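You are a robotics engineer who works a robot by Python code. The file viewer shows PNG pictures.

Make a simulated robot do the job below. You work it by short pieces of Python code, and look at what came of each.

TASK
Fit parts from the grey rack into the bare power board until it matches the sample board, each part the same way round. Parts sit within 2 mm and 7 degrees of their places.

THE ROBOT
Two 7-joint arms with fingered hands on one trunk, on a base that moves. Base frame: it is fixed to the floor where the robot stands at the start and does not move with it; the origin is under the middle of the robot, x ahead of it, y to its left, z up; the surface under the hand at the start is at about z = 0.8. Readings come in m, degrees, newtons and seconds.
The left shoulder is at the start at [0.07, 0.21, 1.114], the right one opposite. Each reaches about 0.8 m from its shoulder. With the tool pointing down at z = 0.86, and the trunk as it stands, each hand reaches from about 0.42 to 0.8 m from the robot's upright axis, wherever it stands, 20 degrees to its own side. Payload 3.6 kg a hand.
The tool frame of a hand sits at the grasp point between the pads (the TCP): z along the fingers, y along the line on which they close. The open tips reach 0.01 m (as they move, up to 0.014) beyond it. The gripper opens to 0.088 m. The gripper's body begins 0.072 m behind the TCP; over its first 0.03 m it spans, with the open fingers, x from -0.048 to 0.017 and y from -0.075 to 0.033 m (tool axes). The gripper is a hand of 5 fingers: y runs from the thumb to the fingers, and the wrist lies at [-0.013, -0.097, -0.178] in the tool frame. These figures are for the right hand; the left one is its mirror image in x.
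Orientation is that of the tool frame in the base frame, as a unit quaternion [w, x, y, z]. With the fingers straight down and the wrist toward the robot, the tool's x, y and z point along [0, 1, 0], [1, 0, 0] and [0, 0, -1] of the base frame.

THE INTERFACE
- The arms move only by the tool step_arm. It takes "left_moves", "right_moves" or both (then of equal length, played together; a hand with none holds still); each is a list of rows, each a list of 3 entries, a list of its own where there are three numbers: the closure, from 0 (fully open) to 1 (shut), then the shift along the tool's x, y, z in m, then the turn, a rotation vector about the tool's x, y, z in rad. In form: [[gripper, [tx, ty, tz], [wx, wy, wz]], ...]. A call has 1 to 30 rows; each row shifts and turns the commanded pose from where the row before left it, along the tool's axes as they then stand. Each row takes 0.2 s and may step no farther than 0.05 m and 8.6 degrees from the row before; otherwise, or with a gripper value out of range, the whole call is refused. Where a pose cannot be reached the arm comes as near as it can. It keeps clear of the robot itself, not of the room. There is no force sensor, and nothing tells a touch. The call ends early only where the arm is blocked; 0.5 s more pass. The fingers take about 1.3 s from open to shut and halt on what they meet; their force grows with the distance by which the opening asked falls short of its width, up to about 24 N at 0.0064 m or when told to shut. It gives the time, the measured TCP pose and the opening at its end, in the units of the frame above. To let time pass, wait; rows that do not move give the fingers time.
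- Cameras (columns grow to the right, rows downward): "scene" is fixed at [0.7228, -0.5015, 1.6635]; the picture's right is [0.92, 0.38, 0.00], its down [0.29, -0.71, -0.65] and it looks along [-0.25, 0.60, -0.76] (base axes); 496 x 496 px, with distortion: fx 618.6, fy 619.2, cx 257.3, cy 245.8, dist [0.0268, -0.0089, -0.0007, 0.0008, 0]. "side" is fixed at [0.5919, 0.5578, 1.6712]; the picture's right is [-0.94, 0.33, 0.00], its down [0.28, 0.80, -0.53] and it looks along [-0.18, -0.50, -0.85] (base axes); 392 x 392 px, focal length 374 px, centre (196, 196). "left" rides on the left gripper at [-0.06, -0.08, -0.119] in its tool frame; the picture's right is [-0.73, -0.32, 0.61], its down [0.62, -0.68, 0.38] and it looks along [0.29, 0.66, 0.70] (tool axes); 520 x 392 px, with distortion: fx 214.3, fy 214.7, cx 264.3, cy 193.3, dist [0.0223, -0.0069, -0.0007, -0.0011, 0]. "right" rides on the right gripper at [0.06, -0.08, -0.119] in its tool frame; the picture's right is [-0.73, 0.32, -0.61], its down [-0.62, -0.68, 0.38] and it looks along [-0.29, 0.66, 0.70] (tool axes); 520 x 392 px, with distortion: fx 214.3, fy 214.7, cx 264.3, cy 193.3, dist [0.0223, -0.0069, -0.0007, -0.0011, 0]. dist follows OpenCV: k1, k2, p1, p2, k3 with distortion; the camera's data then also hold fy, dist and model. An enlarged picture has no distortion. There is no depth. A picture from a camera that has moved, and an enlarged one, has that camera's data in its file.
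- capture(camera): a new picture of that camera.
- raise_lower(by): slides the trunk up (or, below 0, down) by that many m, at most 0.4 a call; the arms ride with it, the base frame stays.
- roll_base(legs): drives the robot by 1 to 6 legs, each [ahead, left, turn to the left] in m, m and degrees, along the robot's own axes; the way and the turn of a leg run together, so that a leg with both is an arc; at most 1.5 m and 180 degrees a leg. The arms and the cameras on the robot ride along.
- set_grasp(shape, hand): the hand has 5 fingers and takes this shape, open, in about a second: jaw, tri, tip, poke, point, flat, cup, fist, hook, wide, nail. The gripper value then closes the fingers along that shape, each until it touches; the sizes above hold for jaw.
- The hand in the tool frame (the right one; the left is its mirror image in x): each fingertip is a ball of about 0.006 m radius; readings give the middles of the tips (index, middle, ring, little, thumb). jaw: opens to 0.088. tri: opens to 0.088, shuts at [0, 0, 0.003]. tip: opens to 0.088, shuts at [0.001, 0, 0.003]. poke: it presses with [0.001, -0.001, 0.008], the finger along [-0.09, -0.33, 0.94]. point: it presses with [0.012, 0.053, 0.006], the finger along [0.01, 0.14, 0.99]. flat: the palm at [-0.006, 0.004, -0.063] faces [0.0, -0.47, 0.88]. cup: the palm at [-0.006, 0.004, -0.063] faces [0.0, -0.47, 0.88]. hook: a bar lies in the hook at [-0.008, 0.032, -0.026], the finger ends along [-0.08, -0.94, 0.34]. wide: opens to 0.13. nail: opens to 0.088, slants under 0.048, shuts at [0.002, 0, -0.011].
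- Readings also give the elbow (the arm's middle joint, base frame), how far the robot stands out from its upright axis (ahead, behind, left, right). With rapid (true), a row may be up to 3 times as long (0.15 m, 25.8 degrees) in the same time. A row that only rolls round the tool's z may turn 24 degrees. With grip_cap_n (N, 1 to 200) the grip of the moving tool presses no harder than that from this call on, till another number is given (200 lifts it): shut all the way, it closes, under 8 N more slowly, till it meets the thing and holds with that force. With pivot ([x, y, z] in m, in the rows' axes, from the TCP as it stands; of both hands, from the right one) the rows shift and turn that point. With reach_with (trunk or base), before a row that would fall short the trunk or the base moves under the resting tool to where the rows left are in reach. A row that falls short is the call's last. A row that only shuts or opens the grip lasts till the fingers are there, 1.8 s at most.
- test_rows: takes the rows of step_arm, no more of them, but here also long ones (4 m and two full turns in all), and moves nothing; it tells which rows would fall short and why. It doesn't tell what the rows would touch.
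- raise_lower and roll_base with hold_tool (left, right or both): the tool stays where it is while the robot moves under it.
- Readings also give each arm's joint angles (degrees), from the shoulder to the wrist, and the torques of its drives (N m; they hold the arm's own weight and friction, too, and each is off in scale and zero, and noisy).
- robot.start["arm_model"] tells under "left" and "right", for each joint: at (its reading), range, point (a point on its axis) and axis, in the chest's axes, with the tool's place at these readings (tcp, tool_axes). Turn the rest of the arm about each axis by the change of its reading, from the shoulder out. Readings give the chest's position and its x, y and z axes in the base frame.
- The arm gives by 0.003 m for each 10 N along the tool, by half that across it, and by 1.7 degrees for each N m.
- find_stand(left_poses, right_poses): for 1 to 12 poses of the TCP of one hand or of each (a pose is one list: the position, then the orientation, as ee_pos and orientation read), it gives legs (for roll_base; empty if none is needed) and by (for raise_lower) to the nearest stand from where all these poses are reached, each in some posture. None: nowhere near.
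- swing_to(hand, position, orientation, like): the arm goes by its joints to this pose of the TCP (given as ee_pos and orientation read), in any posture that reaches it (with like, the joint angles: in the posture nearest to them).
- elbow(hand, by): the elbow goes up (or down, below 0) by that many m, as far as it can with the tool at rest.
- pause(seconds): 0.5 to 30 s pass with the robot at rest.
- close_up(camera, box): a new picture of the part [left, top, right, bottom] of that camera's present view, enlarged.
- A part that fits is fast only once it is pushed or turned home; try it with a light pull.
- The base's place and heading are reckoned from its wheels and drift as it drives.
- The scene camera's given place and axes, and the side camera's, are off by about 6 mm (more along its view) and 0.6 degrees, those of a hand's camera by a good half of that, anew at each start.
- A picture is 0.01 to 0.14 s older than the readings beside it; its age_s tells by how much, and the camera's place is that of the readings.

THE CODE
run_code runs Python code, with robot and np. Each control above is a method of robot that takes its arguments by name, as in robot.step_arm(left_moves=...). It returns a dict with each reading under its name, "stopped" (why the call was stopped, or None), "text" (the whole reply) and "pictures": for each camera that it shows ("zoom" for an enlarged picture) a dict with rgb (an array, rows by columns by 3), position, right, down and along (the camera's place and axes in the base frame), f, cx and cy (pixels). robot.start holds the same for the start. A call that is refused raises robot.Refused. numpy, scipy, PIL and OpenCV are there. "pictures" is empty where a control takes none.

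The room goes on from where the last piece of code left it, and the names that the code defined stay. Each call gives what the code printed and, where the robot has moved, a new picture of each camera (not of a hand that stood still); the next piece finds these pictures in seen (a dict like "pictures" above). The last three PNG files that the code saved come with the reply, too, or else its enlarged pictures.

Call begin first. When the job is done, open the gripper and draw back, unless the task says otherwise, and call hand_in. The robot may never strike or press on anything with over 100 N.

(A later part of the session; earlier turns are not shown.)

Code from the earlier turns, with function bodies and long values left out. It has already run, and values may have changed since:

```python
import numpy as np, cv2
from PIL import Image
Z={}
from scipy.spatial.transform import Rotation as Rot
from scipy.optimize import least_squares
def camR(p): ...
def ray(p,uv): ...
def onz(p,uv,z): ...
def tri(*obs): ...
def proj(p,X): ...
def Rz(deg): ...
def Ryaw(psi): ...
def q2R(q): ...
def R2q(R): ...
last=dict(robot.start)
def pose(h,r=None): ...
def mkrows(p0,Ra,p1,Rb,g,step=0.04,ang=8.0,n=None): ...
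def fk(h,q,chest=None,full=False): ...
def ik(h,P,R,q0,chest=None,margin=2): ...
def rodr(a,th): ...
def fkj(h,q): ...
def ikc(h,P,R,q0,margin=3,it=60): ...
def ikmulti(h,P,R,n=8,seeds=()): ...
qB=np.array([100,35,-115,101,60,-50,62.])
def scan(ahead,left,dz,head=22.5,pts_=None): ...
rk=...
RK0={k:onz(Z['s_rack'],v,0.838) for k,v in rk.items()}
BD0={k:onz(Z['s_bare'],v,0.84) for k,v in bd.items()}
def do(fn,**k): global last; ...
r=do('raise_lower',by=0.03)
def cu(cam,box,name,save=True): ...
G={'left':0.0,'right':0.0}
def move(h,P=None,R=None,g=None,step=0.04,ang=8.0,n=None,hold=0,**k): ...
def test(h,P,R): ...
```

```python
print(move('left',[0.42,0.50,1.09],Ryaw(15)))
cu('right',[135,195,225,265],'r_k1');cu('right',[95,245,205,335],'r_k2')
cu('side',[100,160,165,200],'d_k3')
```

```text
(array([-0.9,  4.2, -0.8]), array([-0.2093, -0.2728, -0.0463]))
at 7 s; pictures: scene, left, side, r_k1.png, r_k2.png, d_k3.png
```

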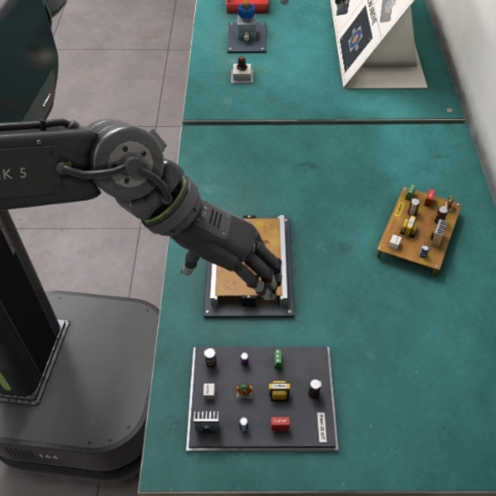

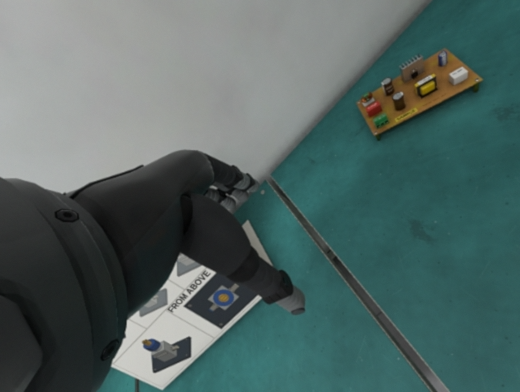

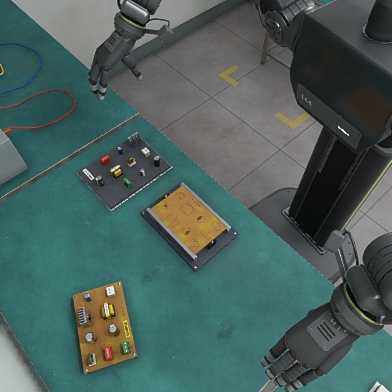

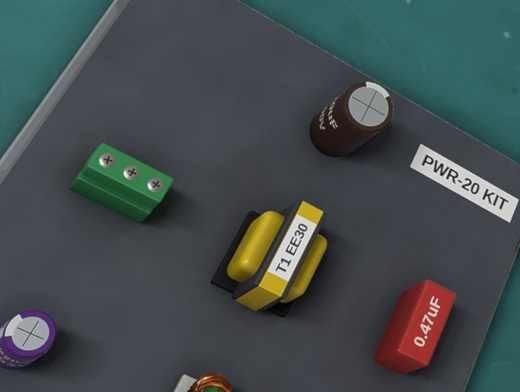

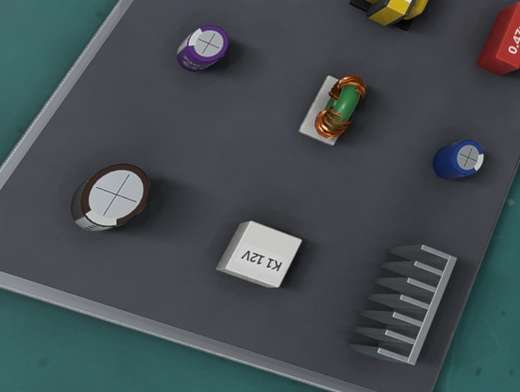

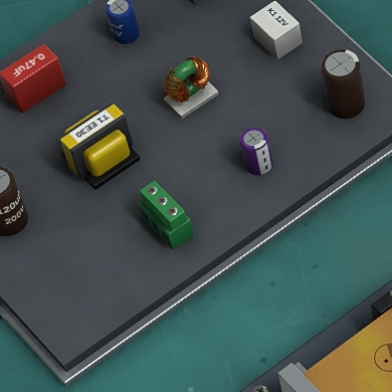

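```python
def chestRT(r=None):
    r=r or last
    return np.array(r['chest position']),np.array(r['chest axes']).T
def ikw(h,P,R,q0):
    c,Rc=chestRT();return ikc(h,Rc.T@(np.array(P)-c),Rc.T@R,q0)
c,Rc=chestRT();p_,r_,_,_=fkj('right',last['right_joint angles']);print(c+Rc@p_,pose('right')[0])
P=[0.55,-0.10,1.02]
q,e,pts=ikw('right',P,Ryaw(22.5),qB);print(q,e)
r=do('swing_to',hand='right',position=P,orientation=R2q(Ryaw(22.5)),like=[float(a) for a in q])
print(r['text'])
for s in ['tip','nail','tri']:
    r=do('set_grasp',shape=s,hand='right');print(s,r['right_fingertips'],r['right_finger_gap'])
    for g in [0.5,0.7,0.8,0.9]:
        move('right',g=g,hold=1);print('  ',g,last['right_fingertips'],last['right_finger_gap'])
        if g==0.8:
            pc=robot.capture(camera='right')['pictures']['right'];Image.fromarray(pc['rgb']).save('sh_'+s+'.png')
    move('right',g=0)
```

```text
[ 0.5307 -0.1102  1.0944] [ 0.5325 -0.1096  1.0923]
[ 121.3126   72.8353 -116.4774  118.0486   75.5483  -59.9475   42.5247] 5.236509345563974e-06
time: 11.6
left_ee_pos: [0.4191, 0.5041, 1.089]
left_orientation: [0.002, 0.609, 0.793, 0.0]
left_finger_gap: 0.0877
left_shape: jaw
left_fingertips: [[-0.0054, 0.0486, 0.0023], [0.0083, 0.0494, 0.003], [0.0229, 0.0504, 0.0002], [0.0364, 0.0477, -0.0153], [0.0, -0.0499, 0.001]]
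left_joint angles: [113.7, 69.5, -96.3, 106.0, 80.3, -72.8, 37.9]
left_joint torques: [10.11, -2.21, 4.22, -1.42, -0.18, 0.28, 0.08]
left_elbow: [0.0473, 0.5732, 1.1963]
right_ee_pos: [0.5507, -0.1004, 1.0208]
right_orientation: [0.0, 0.557, 0.83, 0.0]
right_finger_gap: 0.0875
right_shape: jaw
right_fingertips: [[0.0045, 0.0495, 0.0018], [-0.0092, 0.0502, 0.0029], [-0.0229, 0.0496, -0.0005], [-0.0367, 0.0473, -0.0162], [0.0001, -0.0501, 0.0011]]
right_joint angles: [114.1, 74.0, -107.3, 118.4, 74.6, -63.0, 42.1]
right_joint torques: [9.98, -2.8, 4.84, -0.05, -0.27, 0.34, 0.04]
right_elbow: [0.2887, -0.3842, 1.1852]
trunk travel left (down, up): [-0.68, 0.26]
robot x, y, heading: [-0.0139, 0.0493, 15.5]
stands out: [0.6, 0.267, 0.554, 0.567]
chest position: [-0.01, 0.051, 1.1457]
chest axes: [[0.9647, 0.2633, -0.0023], [-0.2633, 0.9647, 0.0], [0.0022, 0.0006, 1.0]]
tip [[-0.0001, 0.0488, 0.0019], [-0.0071, -0.0027, -0.0377], [-0.0211, -0.0049, -0.0419], [-0.0313, -0.0073, -0.0487], [0.0001, -0.0501, 0.0011]] 0.0874
   0.5 [[0.0002, 0.0264, 0.0034], [-0.0077, -0.0028, -0.0387], [-0.021, -0.006, -0.0456], [-0.0292, -0.0063, -0.0515], [0.0003, -0.0287, 0.0029]] 0.0424
   0.7 [[0.0005, 0.0188, 0.0036], [-0.0074, -0.0028, -0.0404], [-0.021, -0.006, -0.0456], [-0.031, -0.0068, -0.0527], [0.0002, -0.0194, 0.0022]] 0.0239
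   0.8 [[0.0002, 0.0147, 0.0041], [-0.0068, -0.0024, -0.0389], [-0.021, -0.006, -0.0456], [-0.0304, -0.008, -0.0517], [-0.0002, -0.0161, 0.0029]] 0.0156
   0.9 [[0.001, 0.0089, 0.0035], [-0.0074, -0.0035, -0.0407], [-0.0213, -0.006, -0.0471], [-0.0303, -0.0065, -0.0517], [-0.0009, -0.0113, 0.0014]] 0.0092
nail [[0.0004, 0.0487, 0.0021], [-0.0077, -0.0033, -0.039], [-0.0213, -0.006, -0.0471], [-0.0303, -0.0065, -0.0517], [0.0005, -0.0497, 0.0015]] 0.0824
   0.5 [[-0.0005, 0.028, -0.0114], [-0.0077, -0.0033, -0.039], [-0.0207, -0.006, -0.0466], [-0.0303, -0.0065, -0.0517], [-0.0008, -0.0284, -0.011]] 0.0437
   0.7 [[0.0013, 0.0186, -0.0111], [-0.0073, -0.0037, -0.04], [-0.0207, -0.006, -0.0466], [-0.0301, -0.0067, -0.0517], [0.0016, -0.0197, -0.0125]] 0.0258
   0.8 [[0.0021, 0.0147, -0.0102], [-0.0069, -0.0031, -0.0388], [-0.0213, -0.006, -0.0467], [-0.0301, -0.0067, -0.0517], [0.0016, -0.0155, -0.0127]] 0.0171
   0.9 [[0.0028, 0.0098, -0.0112], [-0.007, -0.0024, -0.0402], [-0.0213, -0.006, -0.0467], [-0.0308, -0.0072, -0.0521], [0.002, -0.0107, -0.0109]] 0.0077
tri [[0.0062, 0.0497, 0.0022], [-0.006, 0.0462, 0.0039], [-0.0213, -0.006, -0.0467], [-0.0308, -0.0072, -0.0521], [0.0001, -0.05, 0.0012]] 0.0818
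   0.5 [[0.0066, 0.0283, 0.0028], [-0.0073, 0.0288, 0.0026], [-0.0212, -0.0054, -0.0465], [-0.0299, -0.0069, -0.0524], [0.0, -0.0272, 0.0029]] 0.0438
   0.7 [[0.0069, 0.0189, 0.0024], [-0.0064, 0.0189, 0.0038], [-0.0212, -0.0056, -0.0468], [-0.0299, -0.0069, -0.0524], [0.0008, -0.0193, 0.002]] 0.0262
   0.8 [[0.0076, 0.0136, 0.0028], [-0.0063, 0.0132, 0.0025], [-0.0212, -0.0056, -0.0468], [-0.0299, -0.0069, -0.0524], [0.0, -0.0094, 0.0014]] 0.0171
   0.9 [[0.0075, 0.0112, 0.0042], [-0.007, 0.0104, 0.003], [-0.0213, -0.0066, -0.0462], [-0.0307, -0.0071, -0.052], [0.0, -0.0094, 0.0014]] 0.0085
at 47 s; pictures: scene, right, side, sh_tip.png, sh_nail.png, sh_tri.png
```

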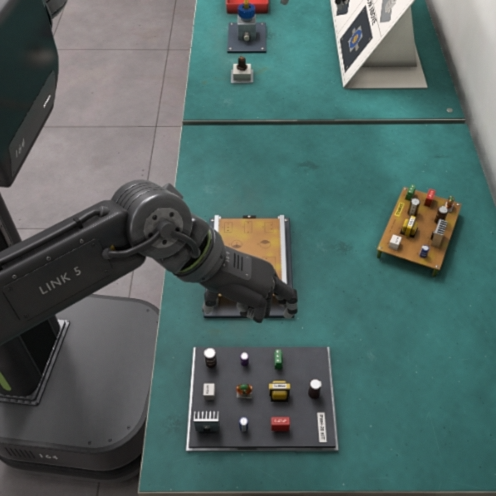

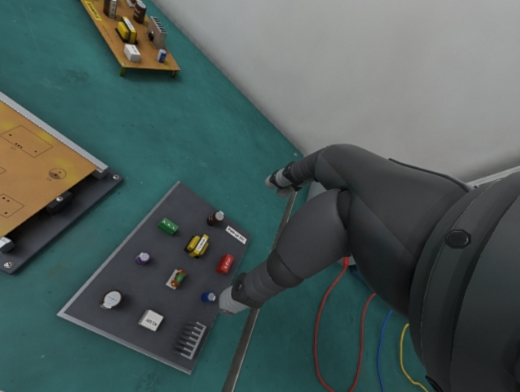

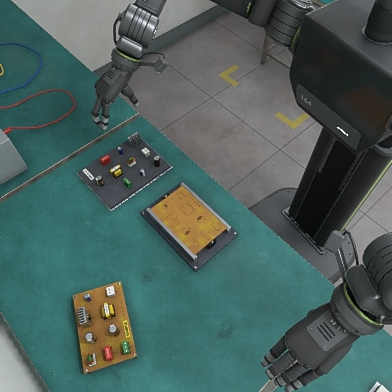

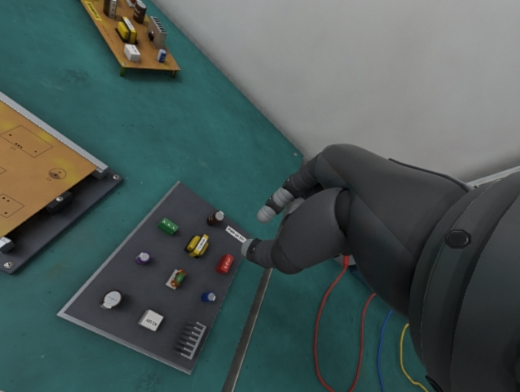

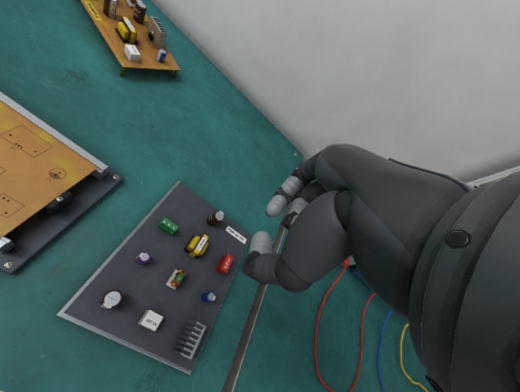

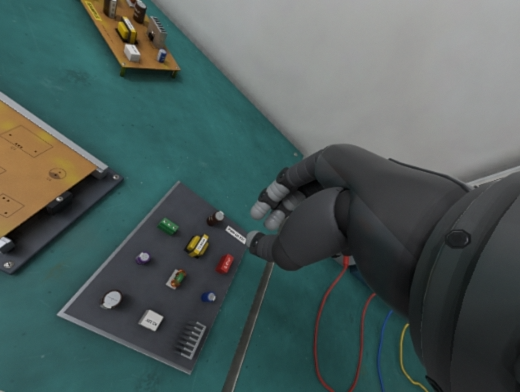

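```python
def toolcam(p):
    tp,tR=p['tool'];return tR.T@(p['position']-tp),tR.T@camR(p)
pc=robot.capture(camera='right')['pictures']['right'];pc['tool']=pose('right')
TC0=toolcam(pc);print(TC0)
def view_pose(X,uv,ztool,R):
    d=R@TC0[1]@np.array([(uv[0]-264.3)/214.3,(uv[1]-193.3)/214.7,1]);off=R@TC0[0]
    zc=ztool+off[2];C=np.array(X)-d*(X[2]-zc)/d[2];return C-off
def livecam(h,r=None):
    p=robot.capture(camera=h)['pictures'][h];p['cam']=h
    if h in('left','right'):p['tool']=pose(h)
    return p
def cu_at(cam,X,w,name,save=True,lc=None):
    lc=lc or livecam(cam);uv=proj(lc,np.array(X))[0];H,W=lc['rgb'].shape[:2];h=w*H/W
    x0=min(max(uv[0]-w/2,0),W-w);y0=min(max(uv[1]-h/2,0),H-h)
    return cu(cam,[x0,y0,x0+w,y0+h],name,save)
BC=np.array([0.45,0.116,0.84])
P=view_pose(BC,(140,240),0.90,Ryaw(22.5));print(P,test('right',P,Ryaw(22.5)))
move('right',g=0.7)
print(move('right',[P[0],P[1],0.96],Ryaw(22.5)))
print(move('right',P,Ryaw(22.5)))
cu_at('right',BC,240,'b0');cu_at('right',BD0['T1'],87,'b0T');cu_at('right',BD0['Q1'],87,'b0Q')
```

```text
(array([ 0.0606, -0.0794, -0.1183]), array([[-0.7265, -0.6232, -0.2898],
       [ 0.321 , -0.6804,  0.6588],
       [-0.6077,  0.3855,  0.6943]]))
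[0.4991 0.0714 0.9   ] every row is in reach
(array([-0.87  , -0.6787, -1.2   ]), array([0.    , 0.    , 0.2469]))
(array([-0.77  , -0.1787, -0.2   ]), array([0.    , 0.    , 0.2469]))
at 54 s; pictures: scene, right, side, b0.png, b0T.png, b0Q.png
```

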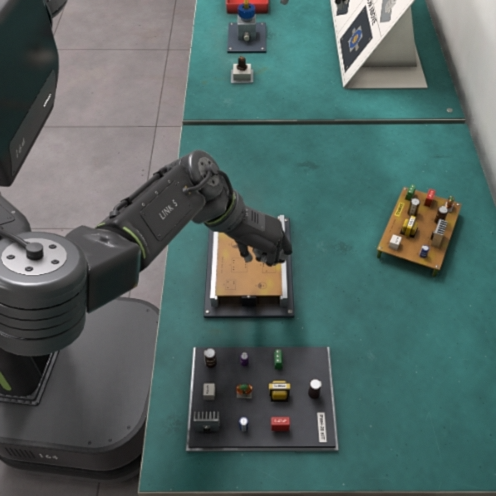

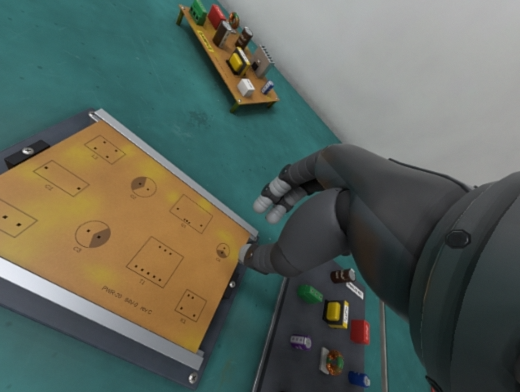

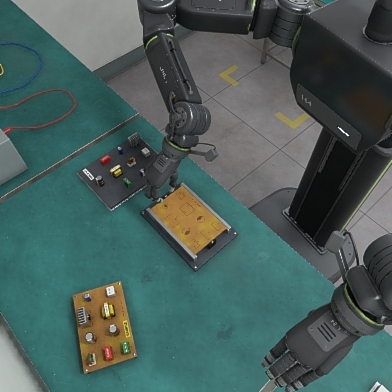

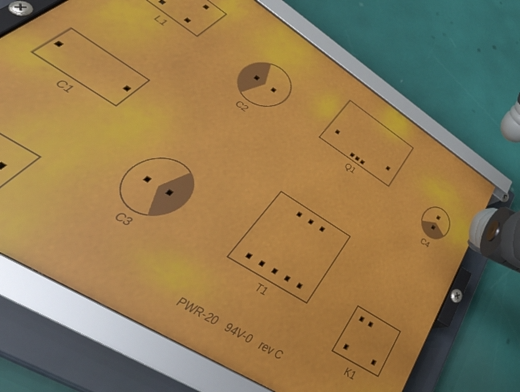

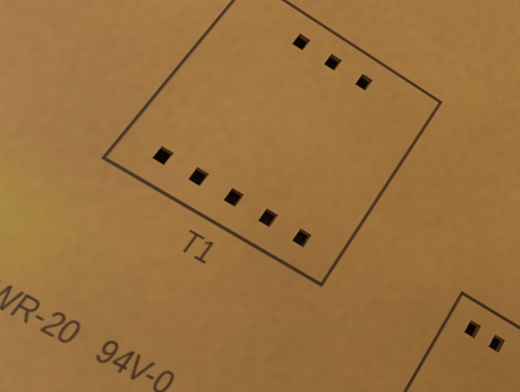

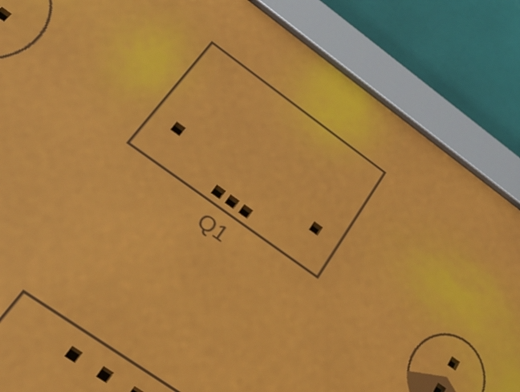

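```python
HP={'J1':[(143,82),(143,96),(143,109)],'C1':[(229,76),(229,116)],'L1':[(307,86),(329,86),(307,104),(329,104)],'C3':[(179,162),(179,176)],'C2':[(302,162),(302,176)],
'T1':[(167,238),(167,248),(167,258),(167,268),(166,278),(218,248),(218,258),(218,268)],'Q1':[(307,232),(308,284)],'K1':[(142,331),(167,331),(167,340),(141,357)],'C4':[(283,348),(296,348)]}
print(tri((Z['s_bare'],(167,238)),(Z['b0T'],(163,156))),tri((Z['d_bare'],(185,141)),(Z['b0T'],(163,156))))
VIEWS=[]
def grab(tag):
    lc=livecam('right');ims=[]
    for j,X in enumerate([(BD0['J1']+BD0['C3']+BD0['C1'])/3,(BD0['L1']+BD0['C2'])/2,(BD0['T1']+BD0['K1'])/2,(BD0['Q1']+BD0['C4'])/2]):
        ims.append(cu_at('right',X,130,f'{tag}_{j}',False,lc))
    VIEWS.append(dict(tag=tag,ims=ims,lc=lc,read=last))
    print(tag,last['right_ee_pos'],toolcam(lc)[0],last['right_joint angles'])
grab('v0')
for i,(psi,zt,uv) in enumerate([(22.5,0.95,(150,230)),(67.5,0.92,(150,230)),(112.5,0.92,(160,230)),(112.5,0.95,(130,250)),(140,0.92,(160,230))]):
    P=view_pose(BC,uv,zt,Ryaw(psi));t=test('right',P,Ryaw(psi))
    if 'every' not in t: print(psi,t);continue
    move('right',P,Ryaw(psi),hold=2);grab(f'v{i+1}')
```

```text
(array([0.4349, 0.0975, 0.8412]), [4.23, 4.23]) (array([0.4475, 0.0974, 0.8211]), [5.92, 5.92])
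v0 [0.4983, 0.0712, 0.8998] [ 0.0602 -0.0797 -0.1204] [98.3, 43.7, -113.0, 121.1, 47.0, -63.4, 84.8]
v1 [0.4736, 0.0613, 0.9499] [ 0.061  -0.0784 -0.1197] [106.1, 46.7, -111.0, 128.5, 54.9, -68.4, 84.6]
v2 [0.5102, 0.1067, 0.9212] [ 0.0599 -0.0792 -0.1198] [103.1, 43.0, -114.6, 107.6, 84.8, -36.1, 15.7]
v3 [0.4956, 0.1417, 0.92] [ 0.0595 -0.079  -0.1202] [89.5, 33.6, -98.3, 87.5, 119.3, -56.5, -54.4]
v4 [0.4948, 0.1613, 0.9497] [ 0.0589 -0.0781 -0.1197] [91.7, 30.6, -96.2, 85.6, 120.2, -58.8, -51.7]
v5 [0.48, 0.1626, 0.92] [ 0.058  -0.0805 -0.12  ] [89.0, 22.7, -97.7, 74.1, 128.4, -73.6, -81.6]
at 62 s; pictures: scene, right, side, 134_zoom.png, 135_zoom.png, 136_zoom.png
```

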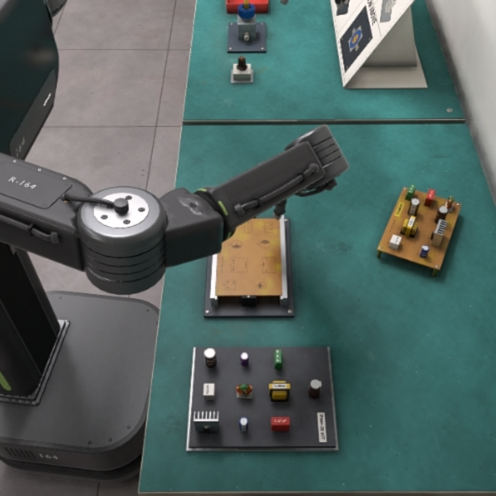

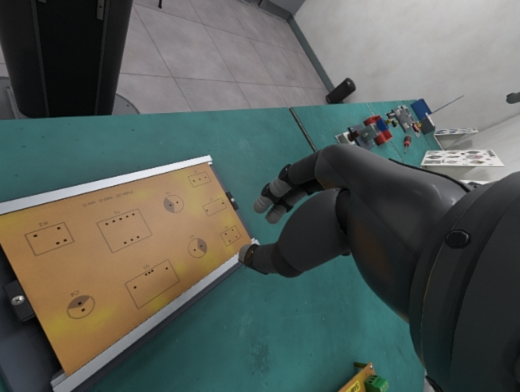

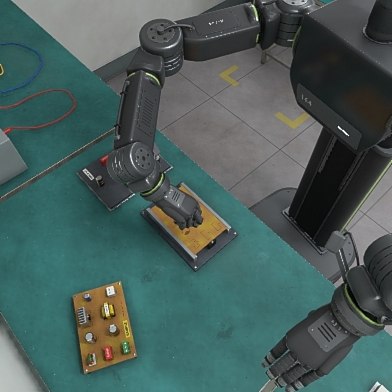

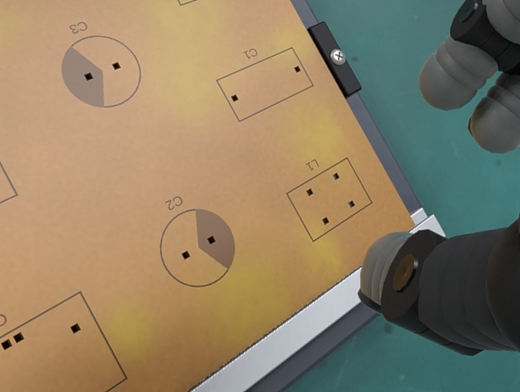

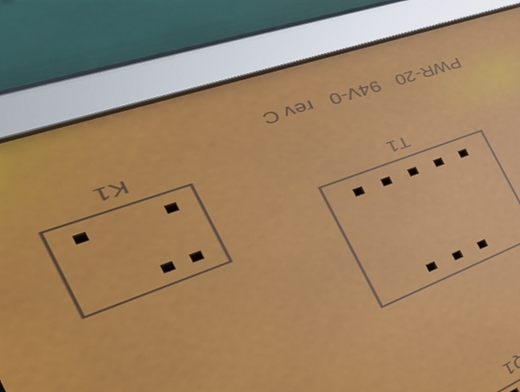

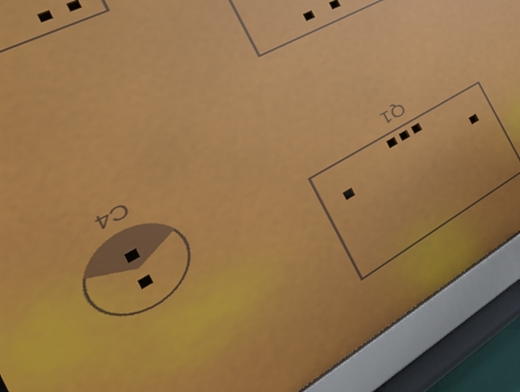

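```python
for i,(psi,zt,uv) in enumerate([(67.5,0.95,(130,230)),(22.5,0.92,(150,230)),(-22.5,0.92,(150,230)),(-50,0.93,(150,230)),(-67.5,0.92,(160,230))]):
    P=view_pose(BC,uv,zt,Ryaw(psi));t=test('right',P,Ryaw(psi))
    if 'every' not in t: print(psi,P,t);continue
    move('right',P,Ryaw(psi),hold=2);grab(f'v{i+6}')
def blobs(p,amin=12,amax=900):
    g=p['rgb'][:,:,0].astype(np.float32)
    bg=cv2.medianBlur(p['rgb'][:,:,0].copy(),51).astype(np.float32)
    m=((g<0.45*bg)&(bg>70)).astype(np.uint8)
    m=cv2.morphologyEx(m,cv2.MORPH_OPEN,np.ones((3,3),np.uint8))
    n,lab,st,cen=cv2.connectedComponentsWithStats(m);out=[]
    for i in range(1,n):
        x,y,w,h,a=st[i]
        if a<amin or a>amax or x<4 or y<4 or x+w>g.shape[1]-4 or y+h>g.shape[0]-4 or a<0.4*w*h: continue
        mk=(lab==i).astype(np.uint8);d1=cv2.dilate(mk,np.ones((3,3),np.uint8),iterations=2);d2=cv2.dilate(d1,np.ones((3,3),np.uint8))
        b=np.median(g[(d2>0)&(d1==0)]);wgt=np.clip((0.85*b-g)/(0.35*b),0,1)*d1
        ys,xs=np.nonzero(wgt);ww=wgt[ys,xs];out.append((xs@ww/ww.sum()+.5,ys@ww/ww.sum()+.5,ww.sum()))
    return np.array(out).reshape(-1,3)
import matplotlib
print(matplotlib.__version__)
```

```text
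v6 [0.5212, 0.0978, 0.9497] [ 0.0595 -0.0784 -0.1194] [107.4, 43.8, -116.7, 106.3, 91.7, -35.7, 10.0]
v7 [0.4836, 0.0661, 0.9212] [ 0.0622 -0.079  -0.1192] [106.3, 43.8, -117.4, 125.6, 50.7, -63.5, 87.8]
v8 [0.4363, 0.057, 0.9201] [ 0.0606 -0.0787 -0.1188] [118.6, 21.3, -128.7, 127.3, 70.5, -81.3, 143.1]
v9 [0.4115, 0.0713, 0.9283] [ 0.061  -0.0797 -0.1202] [124.0, 7.3, -130.4, 118.7, 96.2, -81.3, 162.7]
v10 [0.4047, 0.0896, 0.9198] [ 0.0606 -0.0802 -0.1196] [124.7, -0.9, -133.5, 109.5, 111.6, -79.0, 169.7]
Traceback (most recent call last):
  File "code18", line 19, in <module>
    import matplotlib
ModuleNotFoundError: No module named 'matplotlib'
at 71 s; pictures: scene, right, side, 170_zoom.png, 171_zoom.png, 172_zoom.png
```

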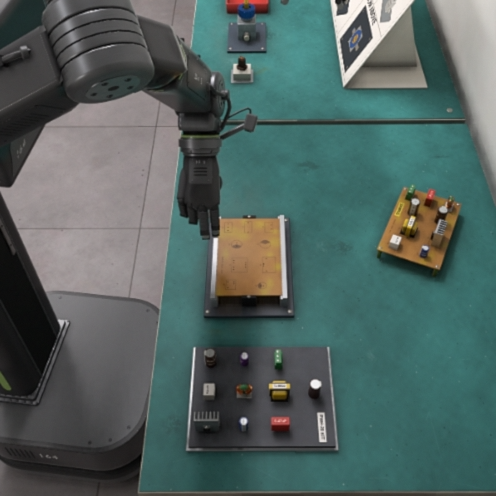

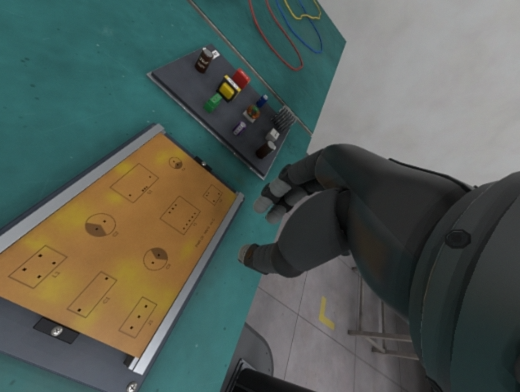

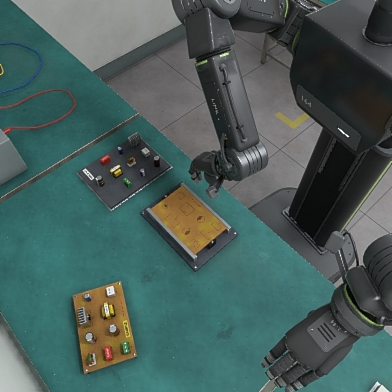

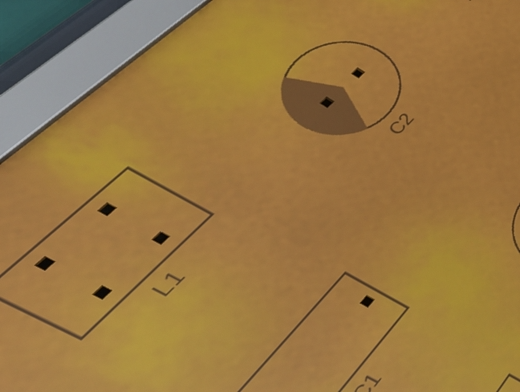

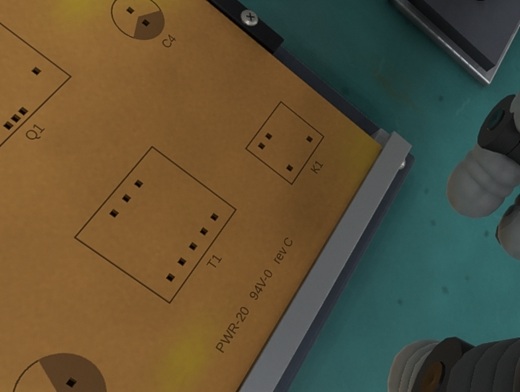

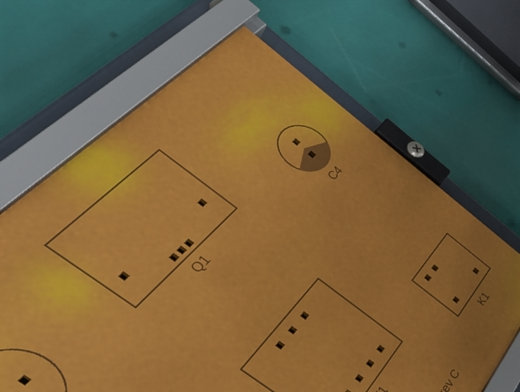

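```python
HN=[(k,i) for k in HP for i in range(len(HP[k]))]
zb=0.835
H0=np.array([onz(Z['s_bare'],np.array(HP[k][i])+.5,zb) for k,i in HN])
def simfit(A,B):
    a=A[:,0]+1j*A[:,1];b=B[:,0]+1j*B[:,1];am,bm=a.mean(),b.mean();s=np.vdot(a-am,b-bm)/np.vdot(a-am,a-am);return s,bm-s*am
def simap(T,A):
    z=T[0]*(A[:,0]+1j*A[:,1])+T[1];return np.stack([z.real,z.imag],1)
OBS=[]
for vi,V in enumerate(VIEWS):
    pts=[];src=[]
    for p in V['ims']:
        for b in blobs(p): pts.append(onz(p,b[:2],zb)[:2]);src.append((p,b))
    pts=np.array(pts);best=None
    for a in pts:
        for h in H0[:,:2]:
            t=h-a
            if np.linalg.norm(t)>0.025: continue
            d=np.linalg.norm((pts+t)[:,None]-H0[None,:,:2],axis=2).min(1);s=np.exp(-(d/0.002)**2).sum()
            if best is None or s>best[0]: best=(s,t)
    cur=pts+best[1]
    for thr in [0.003,0.002,0.0015,0.001]:
        D=np.linalg.norm(cur[:,None]-H0[None,:,:2],axis=2);j=D.argmin(1);ok=D.min(1)<thr
        T=simfit(pts[ok],H0[j[ok],:2]);cur=simap(T,pts)
    print(V['tag'],len(pts),ok.sum(),best[1]*1000,abs(T[0]),np.degrees(np.angle(T[0])))
    for k in np.nonzero(ok)[0]: OBS.append((vi,src[k][0],j[k],src[k][1][:2]))
def corr(p,x):
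    R=camR(p);q=dict(p);q['position']=p['position']+R@x[:3];R2=R@Rot.from_rotvec(x[3:6]).as_matrix()
    q['right'],q['down'],q['along']=R2.T;return q
nv=len(VIEWS);nh=len(HN)
ov=np.array([o[0] for o in OBS]);oj=np.array([o[2] for o in OBS])
on=np.array([[(o[3][0]-o[1]['cx'])/o[1]['f'],(o[3][1]-o[1]['cy'])/o[1]['f']] for o in OBS])
def orth(R):
    u,s,vt=np.linalg.svd(R);return u@vt
VR=np.array([orth(camR(V['ims'][0])) for V in VIEWS]);VP=np.array([V['ims'][0]['position'] for V in VIEWS])
def res(x,pv):
    he=x[:6];z=x[6];H=np.c_[x[9:9+2*nh].reshape(-1,2),np.zeros(nh)];H[:,2]=z+(H[:,0]-.45)*x[7]+(H[:,1]-.116)*x[8]
    dv=x[9+2*nh:].reshape(-1,6) if pv else np.zeros((nv,6))
    Rh=Rot.from_rotvec(he[3:]).as_matrix()
    Rs=Rot.from_rotvec(dv[:,3:]).as_matrix()@VR@Rh;Ps=VP+VR@he[:3]+dv[:,:3]
    c=np.einsum('ni,nij->nj',H[oj]-Ps[ov],Rs[ov]);r=(c[:,:2]/c[:,2:]-on)*850
    if pv: return np.r_[r.ravel(),(dv[:,:3]/0.0005*0.4).ravel(),(dv[:,3:]/0.002*0.4).ravel()]
    return r.ravel()
x0=np.r_[np.zeros(6),zb,0,0,H0[:,:2].ravel()]
s=least_squares(res,x0,args=(False,),x_scale=1e-3,loss='soft_l1');print(s.x[:9],np.sqrt(np.mean(s.fun**2)))
s2=least_squares(res,np.r_[s.x,np.zeros(nv*6)],args=(True,),x_scale=1e-3,loss='soft_l1');print(s2.x[:9],np.sqrt(np.mean(s2.fun[:2*len(OBS)]**2)))
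dv=s2.x[9+2*nh:].reshape(-1,6);print(np.c_[dv[:,:3]*1000,np.degrees(dv[:,3:])].round(2))
```

```text
v0 40 35 [-8.8002 -1.5013] 1.02139470705467 0.28781868660581494
v1 58 49 [-8.9141 -2.0122] 1.017946149148462 0.2959074292053572
v2 46 39 [-7.6246 -2.5401] 1.0235053939703842 0.2890441498157697
v3 37 33 [-5.7408 -3.4463] 1.0152557279065233 0.15661780556165747
v4 39 36 [-6.17   -3.0053] 1.0187060805129644 0.22497584130630527
v5 51 35 [-6.8233 -2.3635] 1.0196985710916944 0.2255977235008889
v6 51 44 [-7.9755 -3.919 ] 1.0183666924665478 0.3069013407955383
v7 50 42 [-9.2282 -3.078 ] 1.0188318479494816 0.3085132690135878
v8 49 38 [-9.201   0.8047] 1.0219777462566628 0.19412124483343776
v9 46 37 [-8.7252  1.6356] 1.0189059762044665 0.29118860601265995
v10 47 41 [-8.9329  2.2783] 1.0236466179585357 0.2035287165802059
[ 0.0259 -0.0178 -0.0306 -0.0135 -0.0004  0.0017  0.8808 -0.002   0.0088] 3.001065874389505
[-0.0366  0.0245  0.0397  0.0071 -0.0045 -0.0161  0.7744  0.0001  0.0004] 0.07911441374177677
[[ 0.32  0.28 -0.04 -0.02 -0.09 -0.02]
 [ 0.49 -0.07 -0.27 -0.08 -0.06 -0.02]
 [ 0.19  0.07  0.64  0.08 -0.05  0.03]
 [ 0.2  -0.   -0.84 -0.04 -0.02 -0.03]
 [-0.32 -0.03 -0.14 -0.03  0.04  0.  ]
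 [-0.98  0.01 -0.24 -0.05  0.14 -0.01]
 [-0.15 -0.76  0.22 -0.06 -0.    0.05]
 [ 0.21 -1.14 -0.19 -0.06 -0.01  0.01]
 [ 0.15  0.6   0.34  0.06  0.01 -0.05]
 [ 0.16  0.22 -0.21  0.03  0.01  0.06]
 [-0.45  0.53  0.78  0.07  0.01 -0.02]]
at 71 s; pictures: none, as the robot has not moved
```

```python
r=robot.capture(camera='right');print([k for k in r]);print(r['text'][:400])
def Rt(psi,ax,ay): return Ryaw(psi)@Rot.from_rotvec(np.radians([ax,ay,0])).as_matrix()
def view_pose2(X,uv,dist,R):
    d=R@TC0[1]@np.array([(uv[0]-264.3)/214.3,(uv[1]-193.3)/214.7,1]);d/=np.linalg.norm(d);return np.array(X)-d*dist-R@TC0[0]
BC=np.array([0.457,0.117,0.835])
move('right',view_pose(BC,(150,230),0.95,Ryaw(22.5)),Ryaw(22.5))
for i,(psi,ax,ay) in enumerate([(22.5,25,0),(22.5,-25,0),(22.5,0,25),(22.5,0,-25),(67.5,28,0),(67.5,-28,0),(67.5,0,28),(67.5,0,-28)]):
    R=Rt(psi,ax,ay);best=None
    for d in np.arange(0.2,0.4,0.01):
        P=view_pose2(BC,(140,230),d,R)
        if P[2]>0.925: break
    t=test('right',P,R);print(psi,ax,ay,P,d,t[:80])
    if 'every' not in t: continue
    move('right',P,R,hold=2);grab(f't{i}')
```

```text
['stopped', 'text', 'taken', 'pictures']
taken
22.5 25 0 [0.5305 0.0762 0.9322] 0.24000000000000005 every row is in reach
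t0 [0.5311, 0.0767, 0.9338] [ 0.0594 -0.0804 -0.1191] [110.3, 30.6, -120.1, 93.1, 97.7, -62.6, 51.6]
22.5 -25 0 [0.4506 0.0434 0.9302] 0.23000000000000004 right hand would fall short: row 7 (row 7: joint 4 at its end (1 is at the shoul
22.5 0 25 [0.4998 0.0061 0.9327] 0.2700000000000001 every row is in reach
t2 [0.5002, 0.0049, 0.9312] [ 0.0612 -0.0782 -0.1197] [108.9, 67.5, -123.4, 123.1, 65.0, -32.5, 69.5]
22.5 0 -25 [0.4849 0.0979 0.9278] 0.2 every row is in reach
t3 [0.4833, 0.1, 0.9278] [ 0.0584 -0.079  -0.1195] [115.1, 16.5, -126.1, 116.6, 60.4, -77.6, 90.4]
67.5 28 0 [0.5397 0.1448 0.9294] 0.24000000000000005 every row is in reach
t4 [0.5417, 0.1452, 0.9298] [ 0.0595 -0.0808 -0.1196] [102.6, 16.6, -112.8, 73.1, 107.6, -66.5, -0.4]
67.5 -28 0 [0.5026 0.0558 0.9283] 0.23000000000000004 every row is in reach
t5 [0.5018, 0.0545, 0.9282] [ 0.0601 -0.077  -0.1195] [89.3, 66.7, -109.6, 119.6, 61.6, -7.9, 18.9]
67.5 0 28 [0.5703 0.067  0.9264] 0.2700000000000001 every row is in reach
t6 [0.5689, 0.0678, 0.9266] [ 0.0606 -0.0791 -0.1196] [79.2, 42.2, -84.3, 72.9, 123.2, -62.0, -24.1]
67.5 0 -28 [0.4857 0.1251 0.9292] 0.2 every row is in reach
t7 [0.4864, 0.1258, 0.9279] [ 0.0592 -0.0783 -0.1196] [93.2, 37.3, -104.3, 122.9, 39.5, -64.6, 39.4]
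at 90 s; pictures: scene, right, side, 223_zoom.png, 224_zoom.png, 225_zoom.png
```

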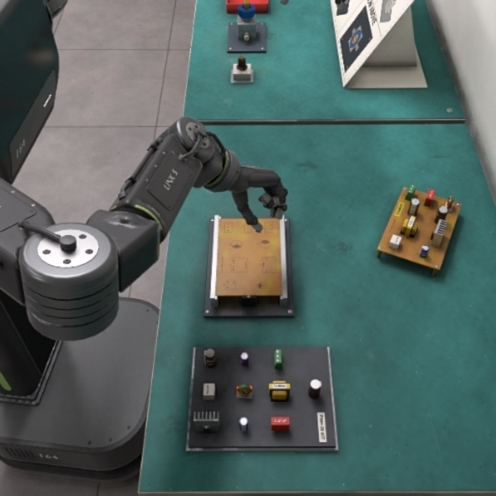

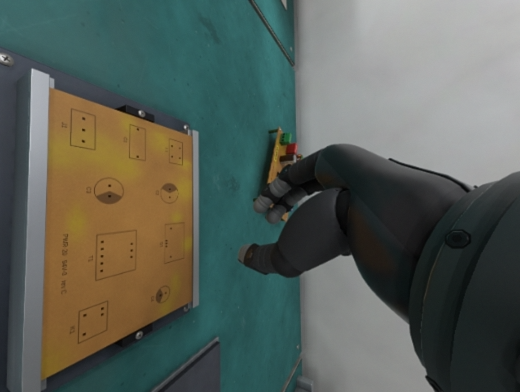

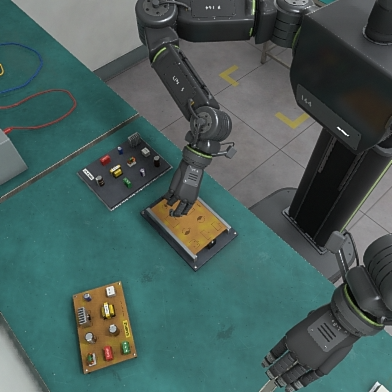

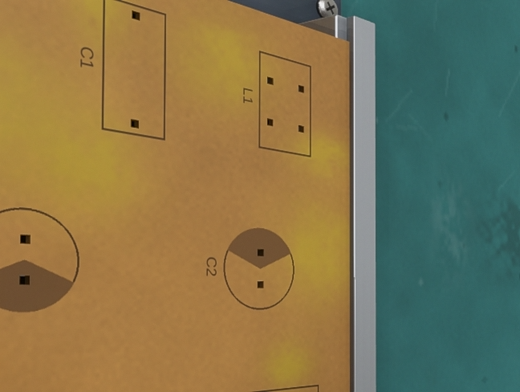

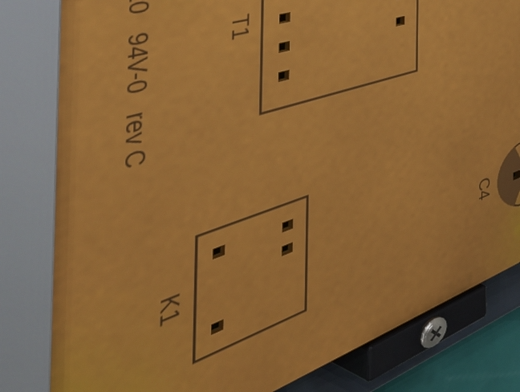

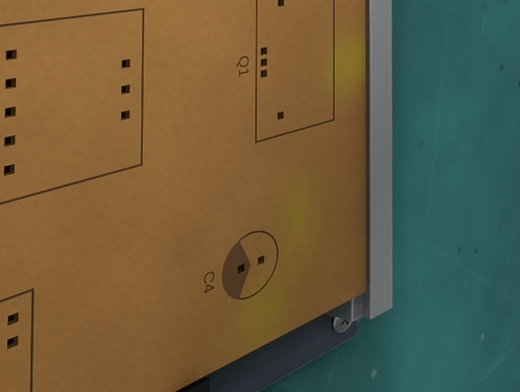

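```python
H1=np.c_[s2.x[9:9+2*nh].reshape(-1,2),np.full(nh,zb)]
def match(ims,H,zb,maxt=0.02,fin=0.001):
    pts=[];src=[]
    for p in ims:
        for b in blobs(p): pts.append(onz(p,b[:2],zb)[:2]);src.append((p,b))
    if len(pts)<3: return []
    pts=np.array(pts);best=None
    for a in pts:
        for h in H[:,:2]:
            t=h-a
            if np.linalg.norm(t)>maxt: continue
            d=np.linalg.norm((pts+t)[:,None]-H[None,:,:2],axis=2).min(1);sc=np.exp(-(d/0.0015)**2).sum()
            if best is None or sc>best[0]: best=(sc,t)
    if best is None: return []
    cur=pts+best[1]
    for thr in [0.002,0.0015,fin]:
        D=np.linalg.norm(cur[:,None]-H[None,:,:2],axis=2);j=D.argmin(1);ok=D.min(1)<thr
        if ok.sum()<3: return []
        T=simfit(pts[ok],H[j[ok],:2]);cur=simap(T,pts)
    return [(src[k][0],j[k],src[k][1][:2]) for k in np.nonzero(ok)[0]]
OBS=[]
for vi,V in enumerate(VIEWS):
    m=match(V['ims'],H1,zb);print(V['tag'],len(m),end='; ')
    OBS+=[(vi,)+o for o in m]
nv=len(VIEWS)
ov=np.array([o[0] for o in OBS]);oj=np.array([o[2] for o in OBS])
on=np.array([[(o[3][0]-o[1]['cx'])/o[1]['f'],(o[3][1]-o[1]['cy'])/o[1]['f']] for o in OBS])
VR=np.array([orth(camR(V['ims'][0])) for V in VIEWS]);VP=np.array([V['ims'][0]['position'] for V in VIEWS])
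x0=np.r_[np.zeros(6),zb,0,0,H1[:,:2].ravel()]
s2=least_squares(res,np.r_[x0,np.zeros(nv*6)],args=(True,),x_scale=1e-3,loss='soft_l1');print();print(s2.x[:9],np.sqrt(np.mean(s2.fun[:2*len(OBS)]**2)))
dv=s2.x[9+2*nh:].reshape(-1,6);print(np.c_[dv[:,:3]*1000,np.degrees(dv[:,3:])].round(2))
Hh=s2.x[9:9+2*nh].reshape(-1,2)
T1=[i for i,n in enumerate(HN) if n[0]=='T1'];print('T1 pitch',np.linalg.norm(Hh[T1[0]]-Hh[T1[4]])/4)
cov=np.linalg.inv(s2.jac.T@s2.jac)*0.4**2;print(np.sqrt(np.diag(cov))[:9]*1000)
```

```text
v0 35; v1 49; v2 39; v3 33; v4 36; v5 35; v6 44; v7 42; v8 38; v9 37; v10 41; t0 45; t2 53; t3 36; t4 45; t5 42; t6 50; t7 38; 
[-0.0008  0.0012 -0.0034 -0.0021  0.0014 -0.0053  0.8332  0.0003  0.0001] 0.08363551015801896
[[ 0.62  0.22 -0.31 -0.03 -0.09 -0.01]
 [ 0.48  0.06 -0.12 -0.08 -0.06 -0.01]
 [ 0.2   0.09  0.55  0.07 -0.05  0.03]
 [ 0.14 -0.14 -0.93 -0.06 -0.01 -0.03]
 [-0.33  0.24 -0.03 -0.01  0.03  0.  ]
 [-1.32 -0.04 -0.35 -0.06  0.14 -0.01]
 [ 0.13 -0.6   0.33 -0.06 -0.03  0.05]
 [ 0.41 -1.17 -0.28 -0.07 -0.01  0.02]
 [ 0.39  0.32  0.22  0.04 -0.   -0.05]
 [ 0.27 -0.09 -0.26  0.02  0.    0.06]
 [-0.61  0.45  0.69  0.07  0.02 -0.02]
 [-0.41  0.63 -0.29  0.07  0.06 -0.03]
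 [-0.73  0.47  0.17  0.03  0.07  0.1 ]
 [-0.    0.28  0.48 -0.03 -0.04 -0.03]
 [ 0.3   0.32  0.58  0.07 -0.01 -0.04]
 [-0.26 -0.72 -0.35 -0.03  0.01  0.04]
 [ 0.1   0.24 -0.29  0.02 -0.06 -0.08]
 [ 0.16 -1.26  0.18 -0.02 -0.02 -0.02]]
T1 pitch 0.004991895565103221
[0.71   0.3299 1.1963 1.2195 0.9359 1.2917 0.495  0.8592 0.8499]
at 90 s; pictures: none, as the robot has not moved
```

```python
HE={'right':s2.x[:6].copy()};ZB=float(s2.x[6])
HOL=np.c_[Hh,np.full(nh,ZB)]
def hol(k): return HOL[[i for i,n in enumerate(HN) if n[0]==k]]
# board yaw from symmetric sets
d=(hol('T1')[0]-hol('T1')[4])+(hol('C1')[0]-hol('C1')[1])+(hol('Q1')[0]-hol('Q1')[1])+(hol('J1')[0]-hol('J1')[2])
print(np.degrees(np.arctan2(d[1],d[0]))-90)
d=hol('L1').mean(0)-hol('J1').mean(0);print(np.degrees(np.arctan2(d[1],d[0])))
d=hol('C2').mean(0)-hol('C3').mean(0);print(np.degrees(np.arctan2(d[1],d[0])))
d=hol('L1').mean(0)-hol('J1').mean(0);YB=float(np.degrees(np.arctan2(d[1],d[0])))
RB=Rz(YB);bx,by=RB[:,0],RB[:,1]
OB=hol('C1').mean(0)-by*0.068
def toB(X): return (np.array(X)-OB)@RB*1000
def frB(x): return OB+np.array(x,float)@RB.T/1000
for k in HP: print(k,toB(hol(k))[:,:2].round(2).tolist(),toB(hol(k).mean(0)).round(2))
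print(OB)
# rectified board picture from best views
def rect(p,x0,x1,y0,y1,z=0,s=6):
    xs=np.arange(x0,x1,1/s)+.5/s;ys=np.arange(y1,y0,-1/s)-.5/s
    X,Y=np.meshgrid(xs,ys);P=frB(np.stack([X.ravel(),Y.ravel(),np.full(X.size,z)],1));uv=(proj(p,P)-.5).astype(np.float32)
    return cv2.remap(p['rgb'],uv[:,0].reshape(X.shape),uv[:,1].reshape(X.shape),cv2.INTER_CUBIC)
def vcorr(vi,p):
    q=corr(p,HE['right']);q['position']=q['position']+dv[vi,:3];q['right'],q['down'],q['along']=(Rot.from_rotvec(dv[vi,3:]).as_matrix()@camR(q)).T;return q
acc=[]
for vi,V in enumerate(VIEWS):
    for p in V['ims']:
        im=rect(vcorr(vi,p),-62,62,-92,92,0,6).astype(np.float32);im[im.sum(2)==0]=np.nan;acc.append(im.astype(np.float16))
BOARDIMG=np.nan_to_num(np.nanmedian(np.array(acc,np.float32),0)).astype(np.uint8);del acc
Image.fromarray(BOARDIMG).save('board.png')
```

```text
22.62855588316752
22.63633344289104
22.631123145108816
J1 [[-35.93, 75.61], [-35.93, 68.0], [-35.93, 60.39]] [-35.93  68.     0.  ]
C1 [[-0.0, 79.23], [0.0, 56.77]] [ 0. 68.  0.]
L1 [[32.44, 72.99], [41.42, 72.99], [32.43, 63.01], [41.42, 63.01]] [36.93 68.    0.  ]
C3 [[-19.96, 31.82], [-19.96, 24.34]] [-19.96  28.08   0.  ]
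C2 [[29.94, 31.81], [29.93, 24.33]] [29.93 28.07  0.  ]
T1 [[-23.95, -7.81], [-23.95, -12.8], [-23.95, -17.79], [-23.95, -22.78], [-23.96, -27.78], [-3.99, -12.81], [-3.99, -17.79], [-3.99, -22.78]] [-16.47 -17.79   0.  ]
Q1 [[31.42, -4.83], [31.43, -30.77]] [ 31.42 -17.8    0.  ]
K1 [[-32.93, -53.73], [-22.96, -53.72], [-22.96, -57.72], [-32.94, -65.7]] [-27.95 -57.72   0.  ]
C4 [[21.46, -61.71], [26.45, -61.71]] [ 23.95 -61.71   0.  ]
[0.4568 0.1154 0.8332]
at 90 s; pictures: board.png
```

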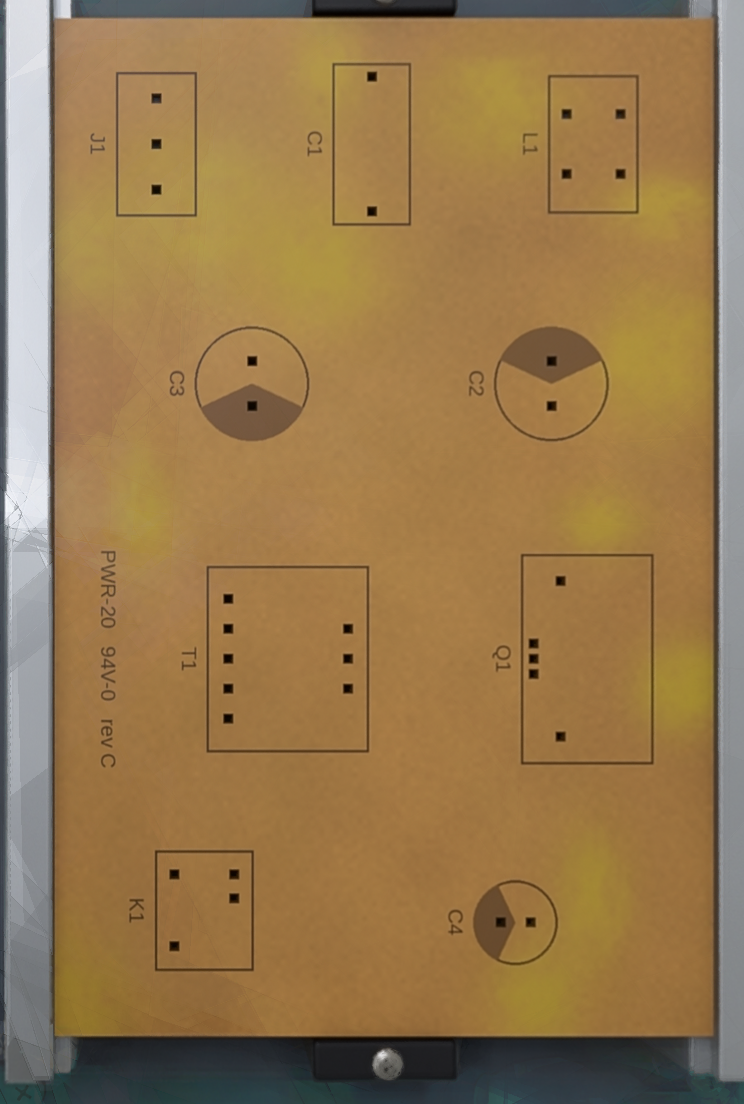

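```python
HB={'J1':[(-36,75.62),(-36,68),(-36,60.38)],'C1':[(0,79.25),(0,56.75)],'L1':[(32.5,73),(41.5,73),(32.5,63),(41.5,63)],'C3':[(-20,31.75),(-20,24.25)],'C2':[(30,31.75),(30,24.25)],
'T1':[(-24,-8),(-24,-13),(-24,-18),(-24,-23),(-24,-28),(-4,-13),(-4,-18),(-4,-23)],'Q1':[(31.5,-5),(31.5,-31)],'K1':[(-33,-54),(-23,-54),(-23,-58),(-33,-66)],'C4':[(21.5,-62),(26.5,-62)]}
HBa=np.array([list(HB[k][i])+[0] for k,i in HN])
OB=OB+(HOL.mean(0)-frB(HBa).mean(0));HOL=frB(HBa);print(OB)
RC=np.array([0.565,-0.11,0.82])
RV=[]
def grab_rack(tag):
    lc=livecam('right');lcc=corr(lc,HE['right']);ims={}
    for k in rk:
        X=RK0[k]*[1,1,0]+[0.006,0.002,0.825]
        uv=proj(lcc,X)[0]
        if 10<uv[0]<510 and 10<uv[1]<382: ims[k]=cu_at('right',X,87,f'{tag}_{k}',False,lcc)
    full=cu('right',[0,100,300,392],tag+'_full',False)
    RV.append(dict(tag=tag,ims=ims,lc=lc,full=full,read=last));print(tag,last['right_ee_pos'],list(ims))
move('right',[0.52,0.03,0.96],Ryaw(60))
for i,(psi,zt,uv) in enumerate([(22.5,0.905,(150,235)),(-22.5,0.91,(150,235)),(-55,0.91,(150,235)),(22.5,0.94,(120,270)),(67.5,0.905,(150,235)),(105,0.905,(150,235))]):
    P=view_pose(RC,uv,zt,Ryaw(psi));t=test('right',P,Ryaw(psi))
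    if 'every' not in t: print(psi,P,t);continue
    move('right',P,Ryaw(psi),hold=2);grab_rack(f'k{i}')
def mosaic(ims,name,cols=3,sc=1.0):
    ims=[cv2.resize(i,None,fx=sc,fy=sc,interpolation=cv2.INTER_AREA) if sc!=1 else i for i in ims]
    h=max(i.shape[0] for i in ims);w=max(i.shape[1] for i in ims);rows=(len(ims)+cols-1)//cols
    M=np.zeros((rows*h,cols*w,3),np.uint8)
    for n,i in enumerate(ims): M[n//cols*h:n//cols*h+i.shape[0],n%cols*w:n%cols*w+i.shape[1]]=i
    Image.fromarray(M).save(name+'.png')
mosaic([p['rgb'] for p in RV[0]['ims'].values()],'m0')
mosaic([p['rgb'] for p in RV[-1]['ims'].values()],'m1')
```

```text
[0.4568 0.1155 0.8332]
k0 [0.5978, -0.1568, 0.9029] ['J1', 'K1', 'L1', 'T1', 'C3', 'Q1', 'C4', 'C1']
k1 [0.5542, -0.1655, 0.9118] ['C2', 'J1', 'K1', 'L1', 'T1', 'C3', 'Q1', 'C4', 'C1']
k2 [0.5248, -0.1521, 0.9091] ['C2', 'J1', 'K1', 'L1', 'T1', 'C3', 'Q1', 'C4', 'C1']
k3 [0.6252, -0.1483, 0.9383] ['J1', 'K1', 'L1', 'T1', 'C3', 'Q1', 'C4', 'C1']
k4 [0.6221, -0.118, 0.9053] ['C2', 'J1', 'K1', 'L1', 'T1', 'C3', 'Q1', 'C4', 'C1']
k5 [0.6171, -0.0811, 0.9052] ['C2', 'J1', 'K1', 'L1', 'T1', 'C3', 'C4', 'C1']
at 104 s; pictures: scene, right, side, m0.png, m1.png
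```

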